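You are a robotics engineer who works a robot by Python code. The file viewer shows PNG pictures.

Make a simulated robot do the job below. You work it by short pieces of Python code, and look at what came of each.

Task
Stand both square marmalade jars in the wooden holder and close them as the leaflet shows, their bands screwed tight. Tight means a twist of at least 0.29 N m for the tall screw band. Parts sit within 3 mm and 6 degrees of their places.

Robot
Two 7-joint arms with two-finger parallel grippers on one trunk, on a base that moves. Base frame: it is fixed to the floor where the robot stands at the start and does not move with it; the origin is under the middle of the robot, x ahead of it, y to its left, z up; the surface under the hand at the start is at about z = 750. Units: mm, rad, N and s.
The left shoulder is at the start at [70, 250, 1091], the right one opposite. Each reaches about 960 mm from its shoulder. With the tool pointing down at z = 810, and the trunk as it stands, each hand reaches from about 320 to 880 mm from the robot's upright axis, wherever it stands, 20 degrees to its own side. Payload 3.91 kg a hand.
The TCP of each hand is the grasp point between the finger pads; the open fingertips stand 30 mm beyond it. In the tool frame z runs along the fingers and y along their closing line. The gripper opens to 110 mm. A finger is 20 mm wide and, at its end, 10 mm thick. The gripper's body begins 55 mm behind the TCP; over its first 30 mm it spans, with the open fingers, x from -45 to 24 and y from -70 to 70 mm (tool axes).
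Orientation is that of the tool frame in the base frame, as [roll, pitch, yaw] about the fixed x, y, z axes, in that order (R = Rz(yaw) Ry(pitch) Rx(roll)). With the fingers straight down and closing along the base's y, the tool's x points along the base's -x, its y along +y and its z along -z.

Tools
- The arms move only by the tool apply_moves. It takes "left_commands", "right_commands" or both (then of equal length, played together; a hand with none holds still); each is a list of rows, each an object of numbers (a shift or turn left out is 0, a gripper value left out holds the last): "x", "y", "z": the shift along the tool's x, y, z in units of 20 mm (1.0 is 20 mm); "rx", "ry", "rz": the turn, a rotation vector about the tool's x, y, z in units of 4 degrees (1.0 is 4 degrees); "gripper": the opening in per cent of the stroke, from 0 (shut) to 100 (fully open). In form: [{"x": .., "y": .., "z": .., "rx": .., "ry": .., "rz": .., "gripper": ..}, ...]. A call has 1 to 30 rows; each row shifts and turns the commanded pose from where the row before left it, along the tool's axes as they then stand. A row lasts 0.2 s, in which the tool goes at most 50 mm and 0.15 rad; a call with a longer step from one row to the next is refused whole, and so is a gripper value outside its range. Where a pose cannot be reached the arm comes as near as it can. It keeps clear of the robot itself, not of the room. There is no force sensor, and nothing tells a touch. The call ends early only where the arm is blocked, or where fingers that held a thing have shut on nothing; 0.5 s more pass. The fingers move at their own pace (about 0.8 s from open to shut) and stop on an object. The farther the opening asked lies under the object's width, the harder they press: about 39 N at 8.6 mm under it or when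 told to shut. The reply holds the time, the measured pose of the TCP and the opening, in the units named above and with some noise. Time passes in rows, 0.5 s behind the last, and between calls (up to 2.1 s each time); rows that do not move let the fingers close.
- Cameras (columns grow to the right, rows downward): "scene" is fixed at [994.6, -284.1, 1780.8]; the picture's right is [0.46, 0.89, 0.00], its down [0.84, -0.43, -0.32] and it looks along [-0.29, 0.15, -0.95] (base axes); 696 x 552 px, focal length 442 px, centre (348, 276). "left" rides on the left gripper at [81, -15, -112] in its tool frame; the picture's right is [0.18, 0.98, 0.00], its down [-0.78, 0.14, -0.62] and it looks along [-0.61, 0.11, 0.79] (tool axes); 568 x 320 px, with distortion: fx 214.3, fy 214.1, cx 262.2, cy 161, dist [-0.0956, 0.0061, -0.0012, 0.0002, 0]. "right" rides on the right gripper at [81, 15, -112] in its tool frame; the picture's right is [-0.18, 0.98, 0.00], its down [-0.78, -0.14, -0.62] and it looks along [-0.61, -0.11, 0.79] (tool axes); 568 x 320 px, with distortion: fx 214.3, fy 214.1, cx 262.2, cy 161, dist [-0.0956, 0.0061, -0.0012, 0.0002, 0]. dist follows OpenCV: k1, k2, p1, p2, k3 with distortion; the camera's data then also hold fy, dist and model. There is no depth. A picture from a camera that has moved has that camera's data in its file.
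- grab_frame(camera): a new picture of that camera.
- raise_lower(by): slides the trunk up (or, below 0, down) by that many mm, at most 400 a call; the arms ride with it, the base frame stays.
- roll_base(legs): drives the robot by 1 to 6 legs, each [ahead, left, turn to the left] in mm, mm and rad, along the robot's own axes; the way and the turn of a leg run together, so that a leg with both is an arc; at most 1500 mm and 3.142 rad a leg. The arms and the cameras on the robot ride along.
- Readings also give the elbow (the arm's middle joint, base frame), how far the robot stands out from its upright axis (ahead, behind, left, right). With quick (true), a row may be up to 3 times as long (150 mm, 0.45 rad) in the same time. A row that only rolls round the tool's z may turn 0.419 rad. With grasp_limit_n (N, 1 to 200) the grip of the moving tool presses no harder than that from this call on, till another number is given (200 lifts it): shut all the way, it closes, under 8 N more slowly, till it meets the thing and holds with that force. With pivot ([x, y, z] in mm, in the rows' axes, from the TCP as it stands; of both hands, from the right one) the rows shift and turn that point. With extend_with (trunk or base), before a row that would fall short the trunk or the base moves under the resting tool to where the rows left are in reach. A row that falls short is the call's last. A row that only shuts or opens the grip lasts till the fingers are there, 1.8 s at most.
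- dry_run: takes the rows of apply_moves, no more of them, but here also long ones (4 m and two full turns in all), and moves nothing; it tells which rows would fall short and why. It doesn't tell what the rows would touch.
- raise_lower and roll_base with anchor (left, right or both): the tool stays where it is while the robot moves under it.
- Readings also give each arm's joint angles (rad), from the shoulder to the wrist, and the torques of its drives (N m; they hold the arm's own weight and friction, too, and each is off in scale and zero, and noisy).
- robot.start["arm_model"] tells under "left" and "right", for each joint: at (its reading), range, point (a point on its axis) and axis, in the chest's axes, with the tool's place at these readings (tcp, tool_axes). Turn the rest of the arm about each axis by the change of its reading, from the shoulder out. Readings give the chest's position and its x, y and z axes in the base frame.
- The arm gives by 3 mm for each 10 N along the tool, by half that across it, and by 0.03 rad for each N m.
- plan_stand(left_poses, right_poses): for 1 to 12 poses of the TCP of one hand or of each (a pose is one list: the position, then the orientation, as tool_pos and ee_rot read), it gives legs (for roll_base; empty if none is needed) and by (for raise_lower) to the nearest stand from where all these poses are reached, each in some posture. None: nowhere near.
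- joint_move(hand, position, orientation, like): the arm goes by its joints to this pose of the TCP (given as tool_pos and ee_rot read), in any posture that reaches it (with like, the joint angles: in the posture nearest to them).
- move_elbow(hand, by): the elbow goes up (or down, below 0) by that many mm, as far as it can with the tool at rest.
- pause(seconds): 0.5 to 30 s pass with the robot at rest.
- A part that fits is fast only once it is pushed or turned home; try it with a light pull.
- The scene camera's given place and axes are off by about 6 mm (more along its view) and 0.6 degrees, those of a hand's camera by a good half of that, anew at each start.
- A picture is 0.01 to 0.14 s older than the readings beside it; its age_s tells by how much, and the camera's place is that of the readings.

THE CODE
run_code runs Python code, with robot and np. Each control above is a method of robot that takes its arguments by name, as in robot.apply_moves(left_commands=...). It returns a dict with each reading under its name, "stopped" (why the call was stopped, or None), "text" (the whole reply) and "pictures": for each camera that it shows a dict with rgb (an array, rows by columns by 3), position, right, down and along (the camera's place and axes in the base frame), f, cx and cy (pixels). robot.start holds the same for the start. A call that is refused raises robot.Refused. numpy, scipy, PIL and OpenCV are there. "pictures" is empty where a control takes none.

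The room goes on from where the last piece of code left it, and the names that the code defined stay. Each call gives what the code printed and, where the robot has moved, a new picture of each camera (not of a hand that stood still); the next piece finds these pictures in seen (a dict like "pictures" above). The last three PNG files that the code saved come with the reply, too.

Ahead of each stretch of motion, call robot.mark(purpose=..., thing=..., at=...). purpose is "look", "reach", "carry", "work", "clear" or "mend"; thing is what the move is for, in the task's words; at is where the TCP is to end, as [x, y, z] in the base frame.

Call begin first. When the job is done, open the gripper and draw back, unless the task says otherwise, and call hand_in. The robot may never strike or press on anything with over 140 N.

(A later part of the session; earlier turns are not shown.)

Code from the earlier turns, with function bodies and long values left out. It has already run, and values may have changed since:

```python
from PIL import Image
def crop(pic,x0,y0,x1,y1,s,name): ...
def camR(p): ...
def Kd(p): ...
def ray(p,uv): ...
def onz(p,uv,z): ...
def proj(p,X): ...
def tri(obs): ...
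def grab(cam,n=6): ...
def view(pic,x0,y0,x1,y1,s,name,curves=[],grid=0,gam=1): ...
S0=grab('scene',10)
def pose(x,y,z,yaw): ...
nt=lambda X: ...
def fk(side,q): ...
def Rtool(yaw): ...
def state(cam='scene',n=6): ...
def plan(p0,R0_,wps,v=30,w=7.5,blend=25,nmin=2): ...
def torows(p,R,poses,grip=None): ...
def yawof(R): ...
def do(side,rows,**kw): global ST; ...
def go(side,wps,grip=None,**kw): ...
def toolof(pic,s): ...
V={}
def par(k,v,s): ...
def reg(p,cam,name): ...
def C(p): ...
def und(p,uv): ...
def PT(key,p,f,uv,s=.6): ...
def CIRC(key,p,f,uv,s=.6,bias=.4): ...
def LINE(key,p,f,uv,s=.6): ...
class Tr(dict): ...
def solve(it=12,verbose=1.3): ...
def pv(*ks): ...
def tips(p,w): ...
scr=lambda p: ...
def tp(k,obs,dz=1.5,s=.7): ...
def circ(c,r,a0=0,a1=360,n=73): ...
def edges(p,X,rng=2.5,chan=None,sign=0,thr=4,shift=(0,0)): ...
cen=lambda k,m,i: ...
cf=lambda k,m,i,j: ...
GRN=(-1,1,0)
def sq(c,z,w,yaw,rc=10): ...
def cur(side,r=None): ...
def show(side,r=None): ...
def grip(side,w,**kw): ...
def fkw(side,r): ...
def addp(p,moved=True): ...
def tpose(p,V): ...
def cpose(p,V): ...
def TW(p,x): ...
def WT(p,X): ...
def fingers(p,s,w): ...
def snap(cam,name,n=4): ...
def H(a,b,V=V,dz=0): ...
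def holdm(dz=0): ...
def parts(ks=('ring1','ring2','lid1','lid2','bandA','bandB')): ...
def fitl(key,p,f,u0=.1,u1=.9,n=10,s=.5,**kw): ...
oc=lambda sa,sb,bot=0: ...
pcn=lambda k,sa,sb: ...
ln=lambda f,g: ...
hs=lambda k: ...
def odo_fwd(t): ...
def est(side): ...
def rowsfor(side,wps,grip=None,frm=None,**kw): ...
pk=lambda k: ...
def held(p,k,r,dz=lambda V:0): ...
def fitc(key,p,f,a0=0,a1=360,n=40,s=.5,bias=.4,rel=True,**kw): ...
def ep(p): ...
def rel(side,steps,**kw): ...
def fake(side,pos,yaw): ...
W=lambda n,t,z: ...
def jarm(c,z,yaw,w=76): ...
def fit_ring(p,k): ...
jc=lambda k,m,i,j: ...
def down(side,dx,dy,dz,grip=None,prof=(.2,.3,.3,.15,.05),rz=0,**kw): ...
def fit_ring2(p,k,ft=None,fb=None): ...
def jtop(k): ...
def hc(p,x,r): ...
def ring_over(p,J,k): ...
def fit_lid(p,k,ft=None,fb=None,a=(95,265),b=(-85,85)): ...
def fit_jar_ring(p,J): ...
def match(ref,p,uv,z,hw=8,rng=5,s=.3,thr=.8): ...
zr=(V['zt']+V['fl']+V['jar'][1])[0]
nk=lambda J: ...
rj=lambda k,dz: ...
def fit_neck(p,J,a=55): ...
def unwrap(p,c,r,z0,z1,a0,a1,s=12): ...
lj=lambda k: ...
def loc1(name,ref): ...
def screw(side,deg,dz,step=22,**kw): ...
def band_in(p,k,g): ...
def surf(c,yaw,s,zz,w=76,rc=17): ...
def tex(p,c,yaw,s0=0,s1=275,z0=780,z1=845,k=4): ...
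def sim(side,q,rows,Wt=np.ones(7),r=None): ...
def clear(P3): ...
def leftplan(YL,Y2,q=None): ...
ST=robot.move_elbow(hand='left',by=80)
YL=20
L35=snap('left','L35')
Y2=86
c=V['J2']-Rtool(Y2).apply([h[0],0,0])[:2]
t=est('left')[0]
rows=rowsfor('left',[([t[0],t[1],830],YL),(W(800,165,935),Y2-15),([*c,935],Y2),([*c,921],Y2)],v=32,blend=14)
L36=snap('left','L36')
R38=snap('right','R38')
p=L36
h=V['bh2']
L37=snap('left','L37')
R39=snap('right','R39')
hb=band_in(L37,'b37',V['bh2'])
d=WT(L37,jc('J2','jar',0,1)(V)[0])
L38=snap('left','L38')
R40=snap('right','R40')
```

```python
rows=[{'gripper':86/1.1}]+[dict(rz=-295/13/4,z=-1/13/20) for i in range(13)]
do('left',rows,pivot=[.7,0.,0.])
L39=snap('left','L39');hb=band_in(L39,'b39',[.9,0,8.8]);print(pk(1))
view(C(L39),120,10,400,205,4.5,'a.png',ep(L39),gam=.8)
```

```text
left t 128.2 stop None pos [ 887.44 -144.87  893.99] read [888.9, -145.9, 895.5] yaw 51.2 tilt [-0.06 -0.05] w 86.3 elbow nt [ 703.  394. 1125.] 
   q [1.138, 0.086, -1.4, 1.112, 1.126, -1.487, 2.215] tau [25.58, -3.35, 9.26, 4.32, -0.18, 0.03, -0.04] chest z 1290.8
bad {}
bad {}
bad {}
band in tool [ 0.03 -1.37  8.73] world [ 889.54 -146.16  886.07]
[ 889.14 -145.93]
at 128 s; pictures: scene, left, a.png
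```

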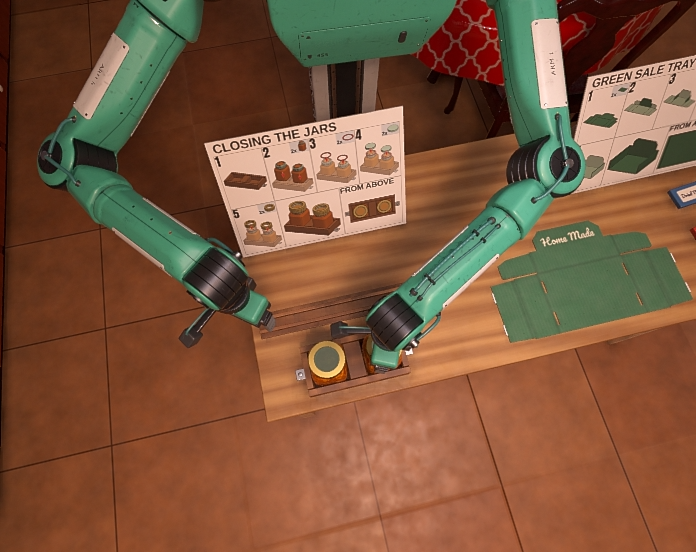

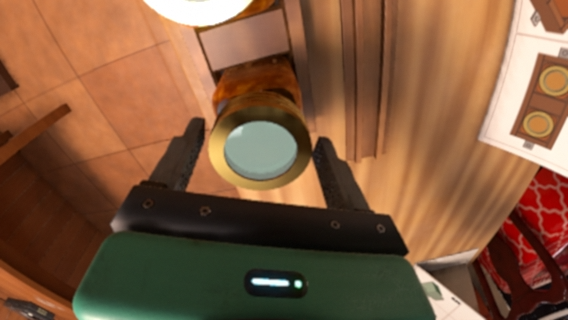

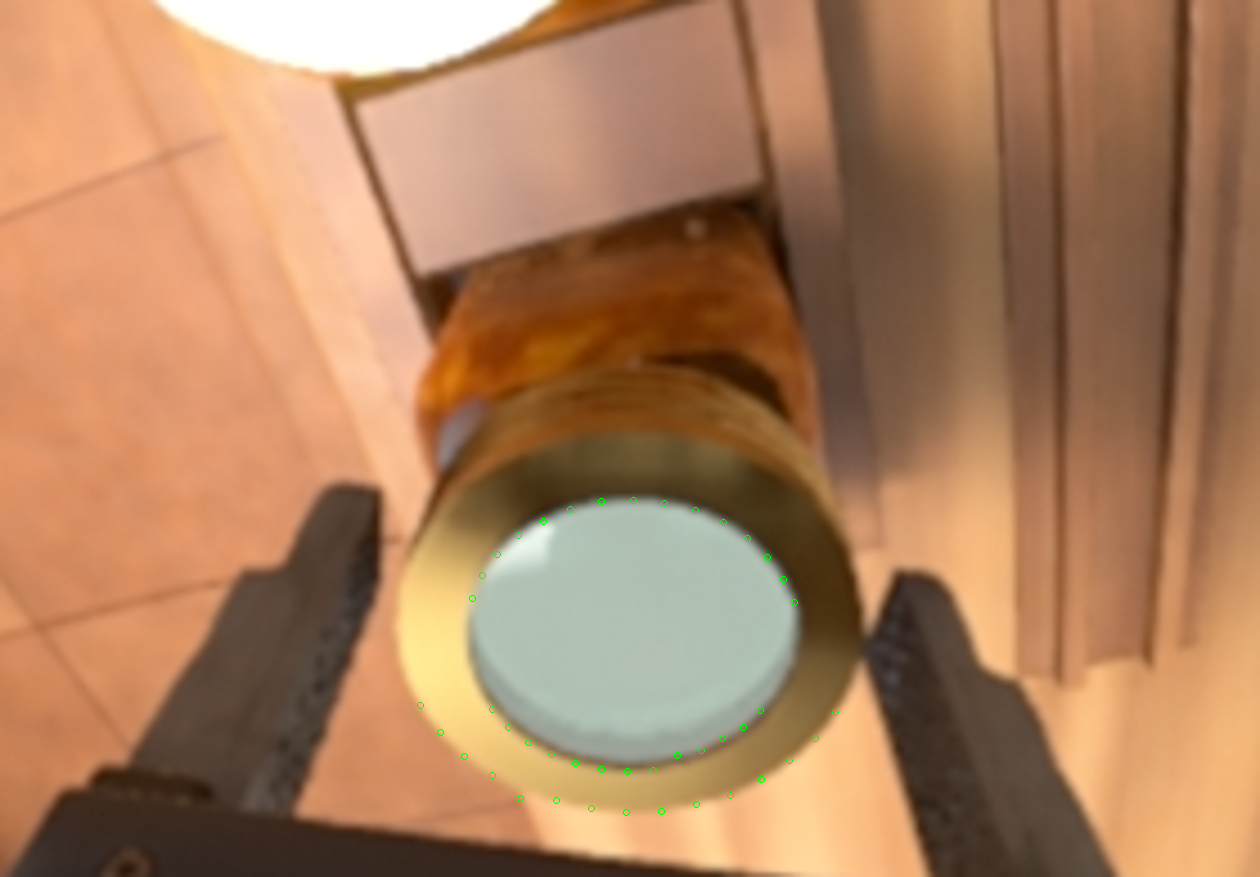

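```python
do('left',[dict(y=-.85/20),{'gripper':0}]+[dict(rz=210/10/4,z=3.7/10/20)]*10)
tot=540
for i in range(5):
    tq=abs(ST['left_joint torques'][6]+.04)
    if tq>.52 or ST['stopped'] or ST['left_joint angles'][6]<-2.7: break
    a=20 if tq<.15 else (12 if tq<.35 else 8)
    screw('left',a,a/60,step=10);tot+=a
print(tot)
L40=snap('left','L40');R41=snap('right','R41');band_in(L40,'b40',[0,0,9])
view(C(L40),120,10,400,205,4.5,'a.png',holdm(),gam=.8);view(C(R41),30,110,170,250,7,'b.png')
```

```text
left t 132.1 stop None pos [ 888.41 -144.19  890.67] read [890.4, -144.8, 890.7] yaw -159.4 tilt [-0.07  0.02] w 71.2 elbow nt [ 720.  395. 1174.] 
   q [1.276, 0.084, -1.66, 1.094, 1.354, -1.337, -1.417] tau [26.25, -5.04, 8.73, 2.97, 0.08, 0.5, -0.1] chest z 1291.1
left t 133.0 stop None pos [ 888.59 -145.24  890.06] read [890.0, -144.7, 890.6] yaw -178.0 tilt [-0.2   0.07] w 72.4 elbow nt [ 719.  392. 1177.] 
   q [1.288, 0.082, -1.682, 1.093, 1.375, -1.325, -1.74] tau [27.49, -4.23, 9.38, 2.62, -0.45, 0.91, -0.79] chest z 1290.4
560
bad {}
bad {}
bad {}
band in tool [ 0.31 -0.46  8.5 ] world [ 889.89 -144.33  881.85]
at 133 s; pictures: scene, left, a.png, b.png
```

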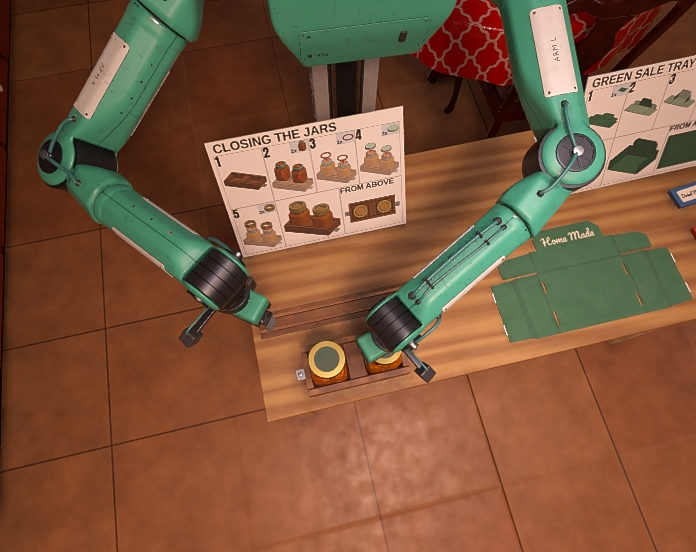

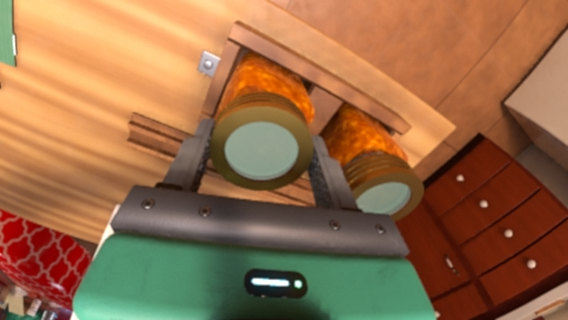

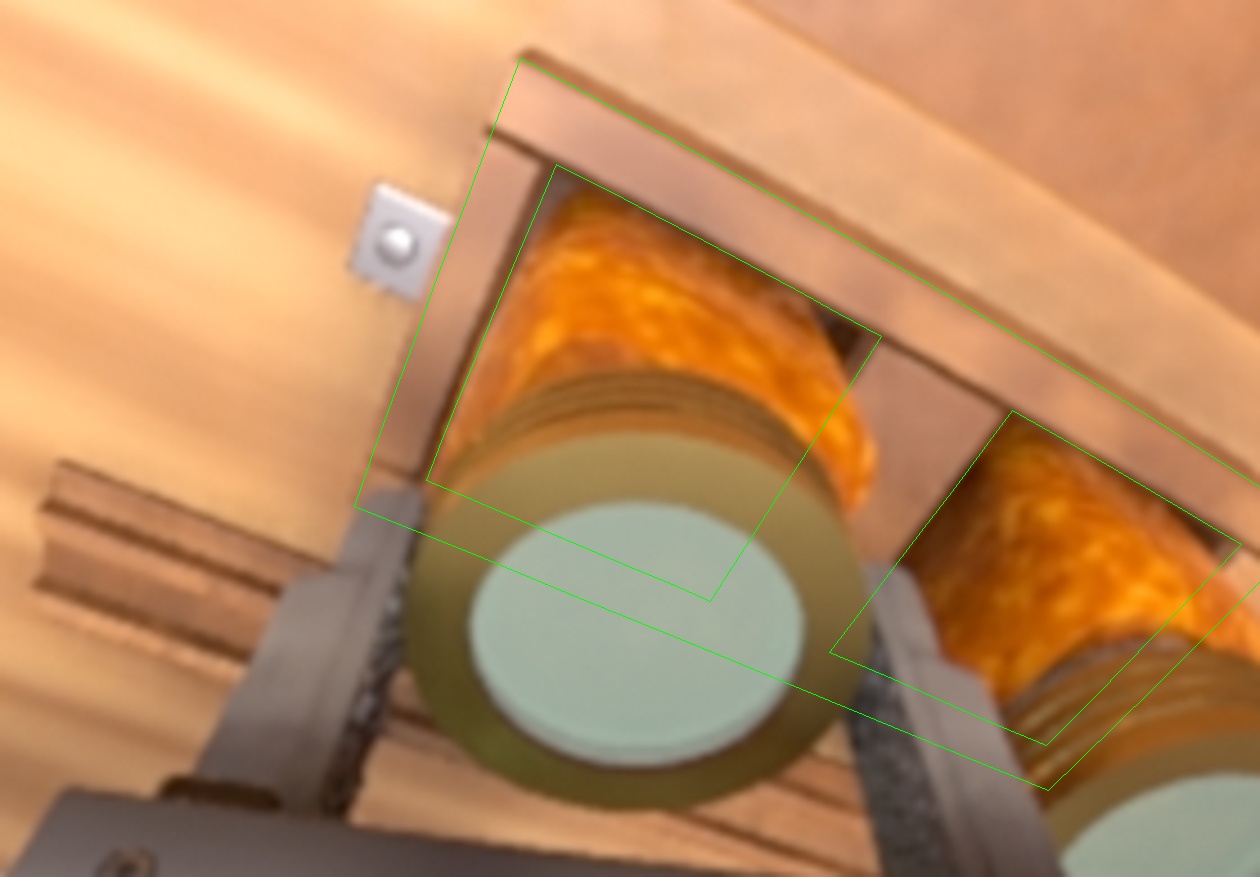

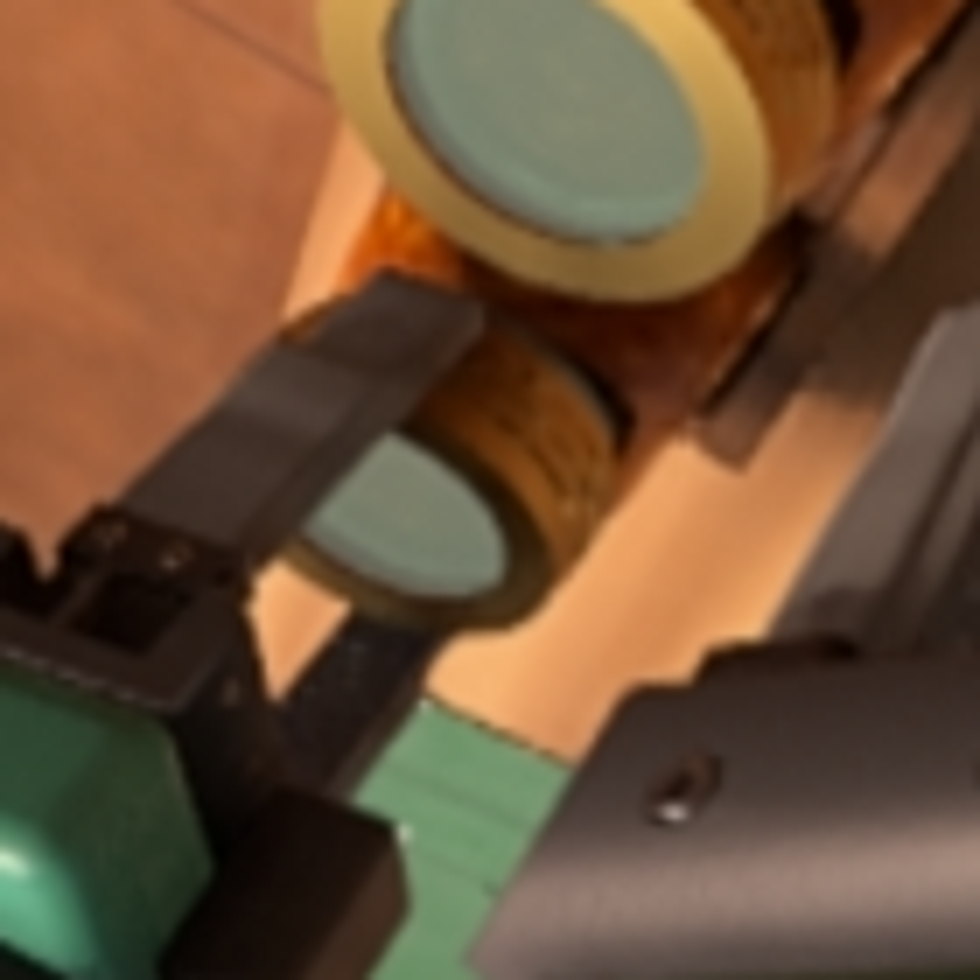

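```python
wl=W(830,270,975)
robot.mark(purpose='clear',thing='second screw band',at=wl.tolist())
grip('left',92);L41=snap('left','L41')
t=est('left')[0]
rows=rowsfor('left',[([t[0],t[1],948],-179),(wl,-179)],v=32,blend=14)
print(np.min([clear(x[1]) for x in sim('left',ST['left_joint angles'],rows)],0))
do('left',rows)
L42=snap('left','L42');R42=snap('right','R42');S12=snap('scene','S12',10)
par('B1',[859,-262,882],3);par('B2',[889.5,-145,882],3)
bb=lambda k,i:lambda V:(V[k],V['band'][i])
for it in range(3):
    for p in(S12,R42,L42):
        for k in('B1','B2'):
            fitc(k+'i',p,bb(k,1),-110,110,chan=GRN,sign=-1,rng=3,bias=.8)
            if p is S12: fitc(k+'o',p,bb(k,0),chan=(0,1,0),sign=-1,rng=2,bias=.8)
    solve(verbose=2)
pv('B1','B2','zt');print('offsets from pocket centres (n,t)',nt(V['B1']-H(0,-V['hd'][0])),nt(V['B2']-H(0,V['hd'][0])))
view(C(S12),285,315,425,405,10,'a.png',[sq(V[k],784,76,-14.2,17) for k in('B1','B2')]);view(C(R42),30,60,200,230,6,'b.png')
Image.fromarray(np.clip(np.abs(S12['rgb']-S0['rgb'])*3,0,255).astype('uint8')).resize((1392,1104)).save('c.png')
```

```text
left t 134.2 stop None pos [ 889.55 -145.45  889.41] read [890.3, -145.5, 890.4] yaw -179.1 tilt [-0.26  0.19] w 92.1 elbow nt [ 719.  392. 1177.] 
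   q [1.288, 0.082, -1.682, 1.091, 1.375, -1.325, -1.761] tau [25.4, -1.97, 9.23, 2.05, -0.09, 0.09, -0.13] chest z 1290.8
[298.25 290.27]
left t 137.6 stop None pos [869.83  59.02 974.57] read [870.1, 58.4, 974.7] yaw -178.9 tilt [ 0.17 -0.01] w 92.1 elbow nt [ 677.  605. 1232.] 
   q [1.405, 0.641, -1.676, 1.765, 1.391, -1.395, -1.662] tau [22.79, -0.34, 10.48, 2.03, -0.02, -0.07, -0.04] chest z 1289.9
bad {}
bad {}
bad {}
B1 [ 858.96 -262.08  881.64] +- [0.6  0.56 0.83]
B2 [ 888.64 -145.67  881.45] +- [0.55 0.59 0.82]
zt [749.09] +- [0.61]
offsets from pocket centres (n,t) [-0.72 -0.82 96.55] [-0.6   0.12 96.36]
at 138 s; pictures: scene, left, a.png, b.png, c.png
```

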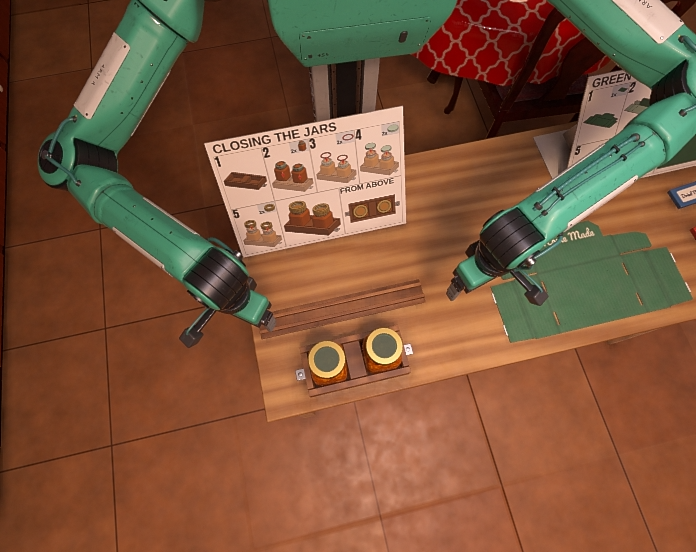

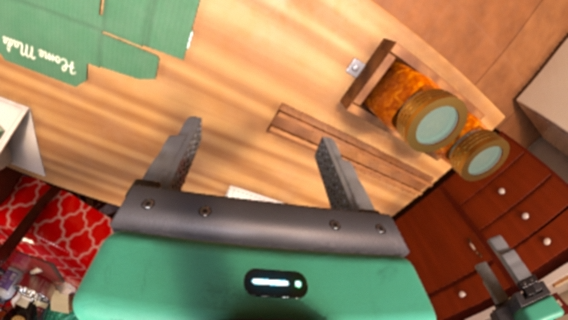

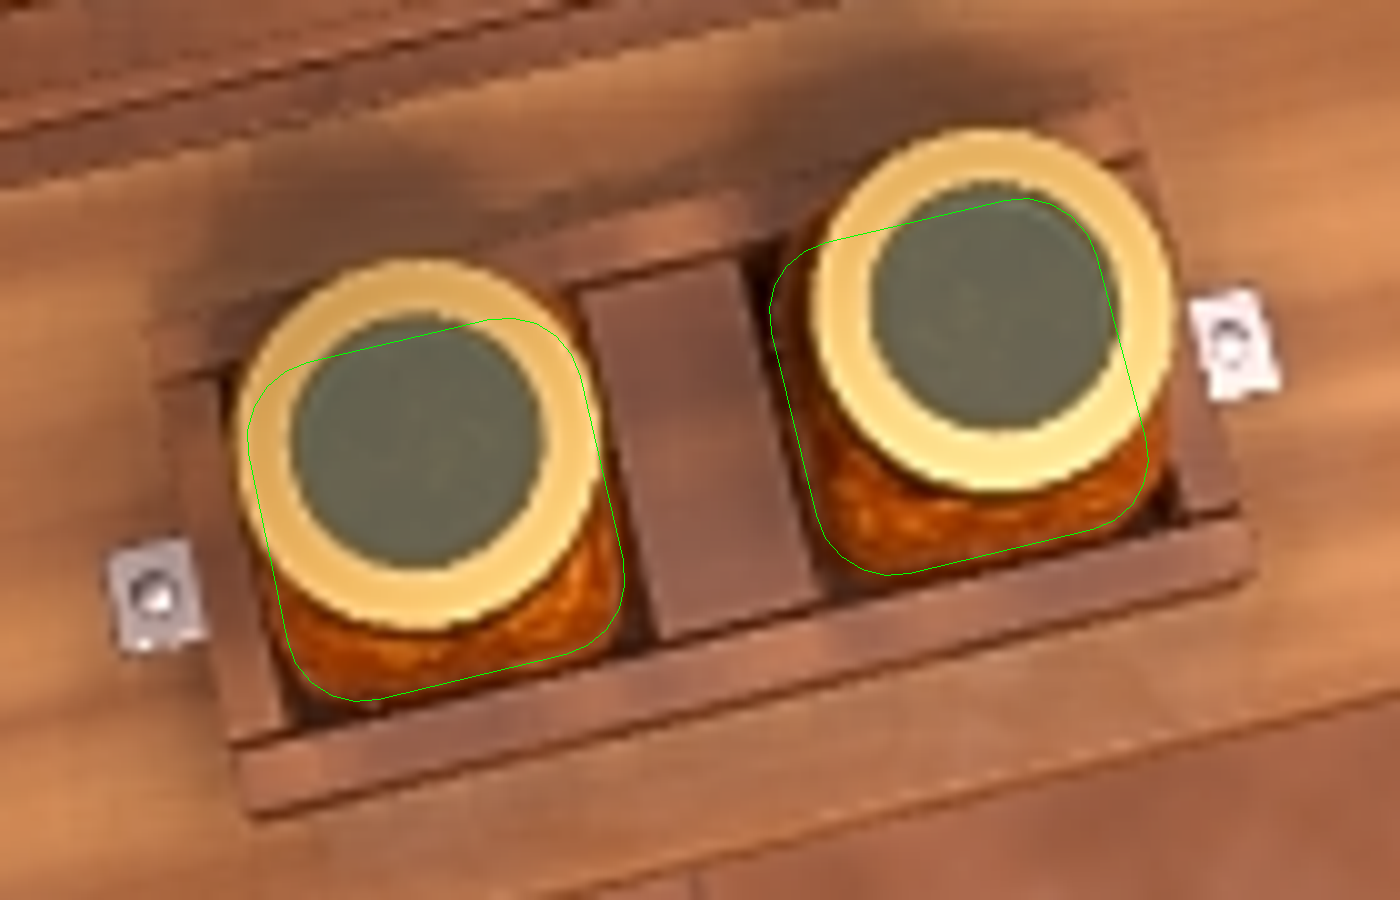

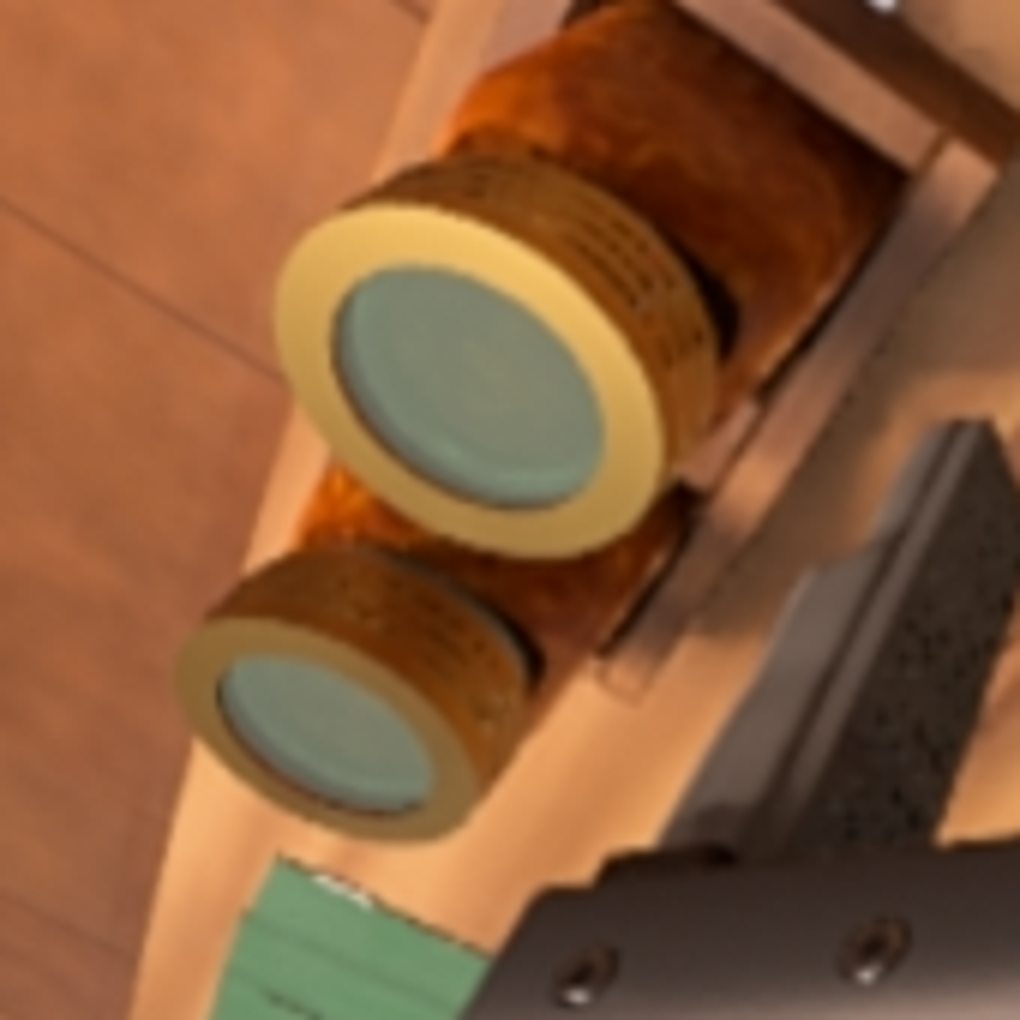

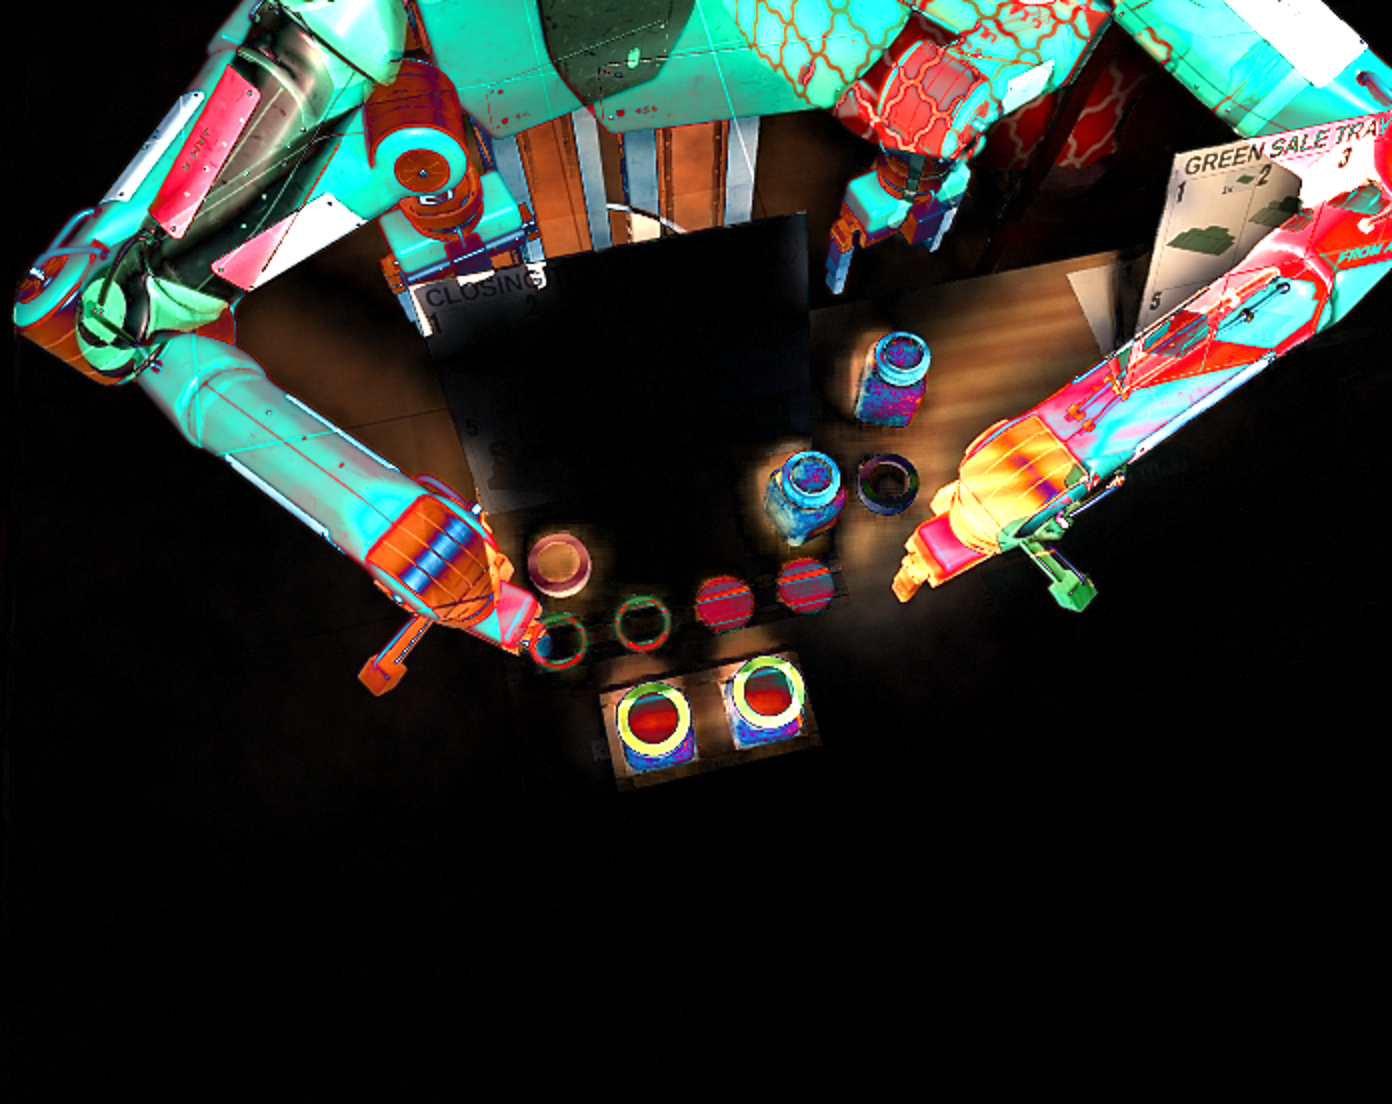

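Request:
hand_in()

```text
Handed in.
```

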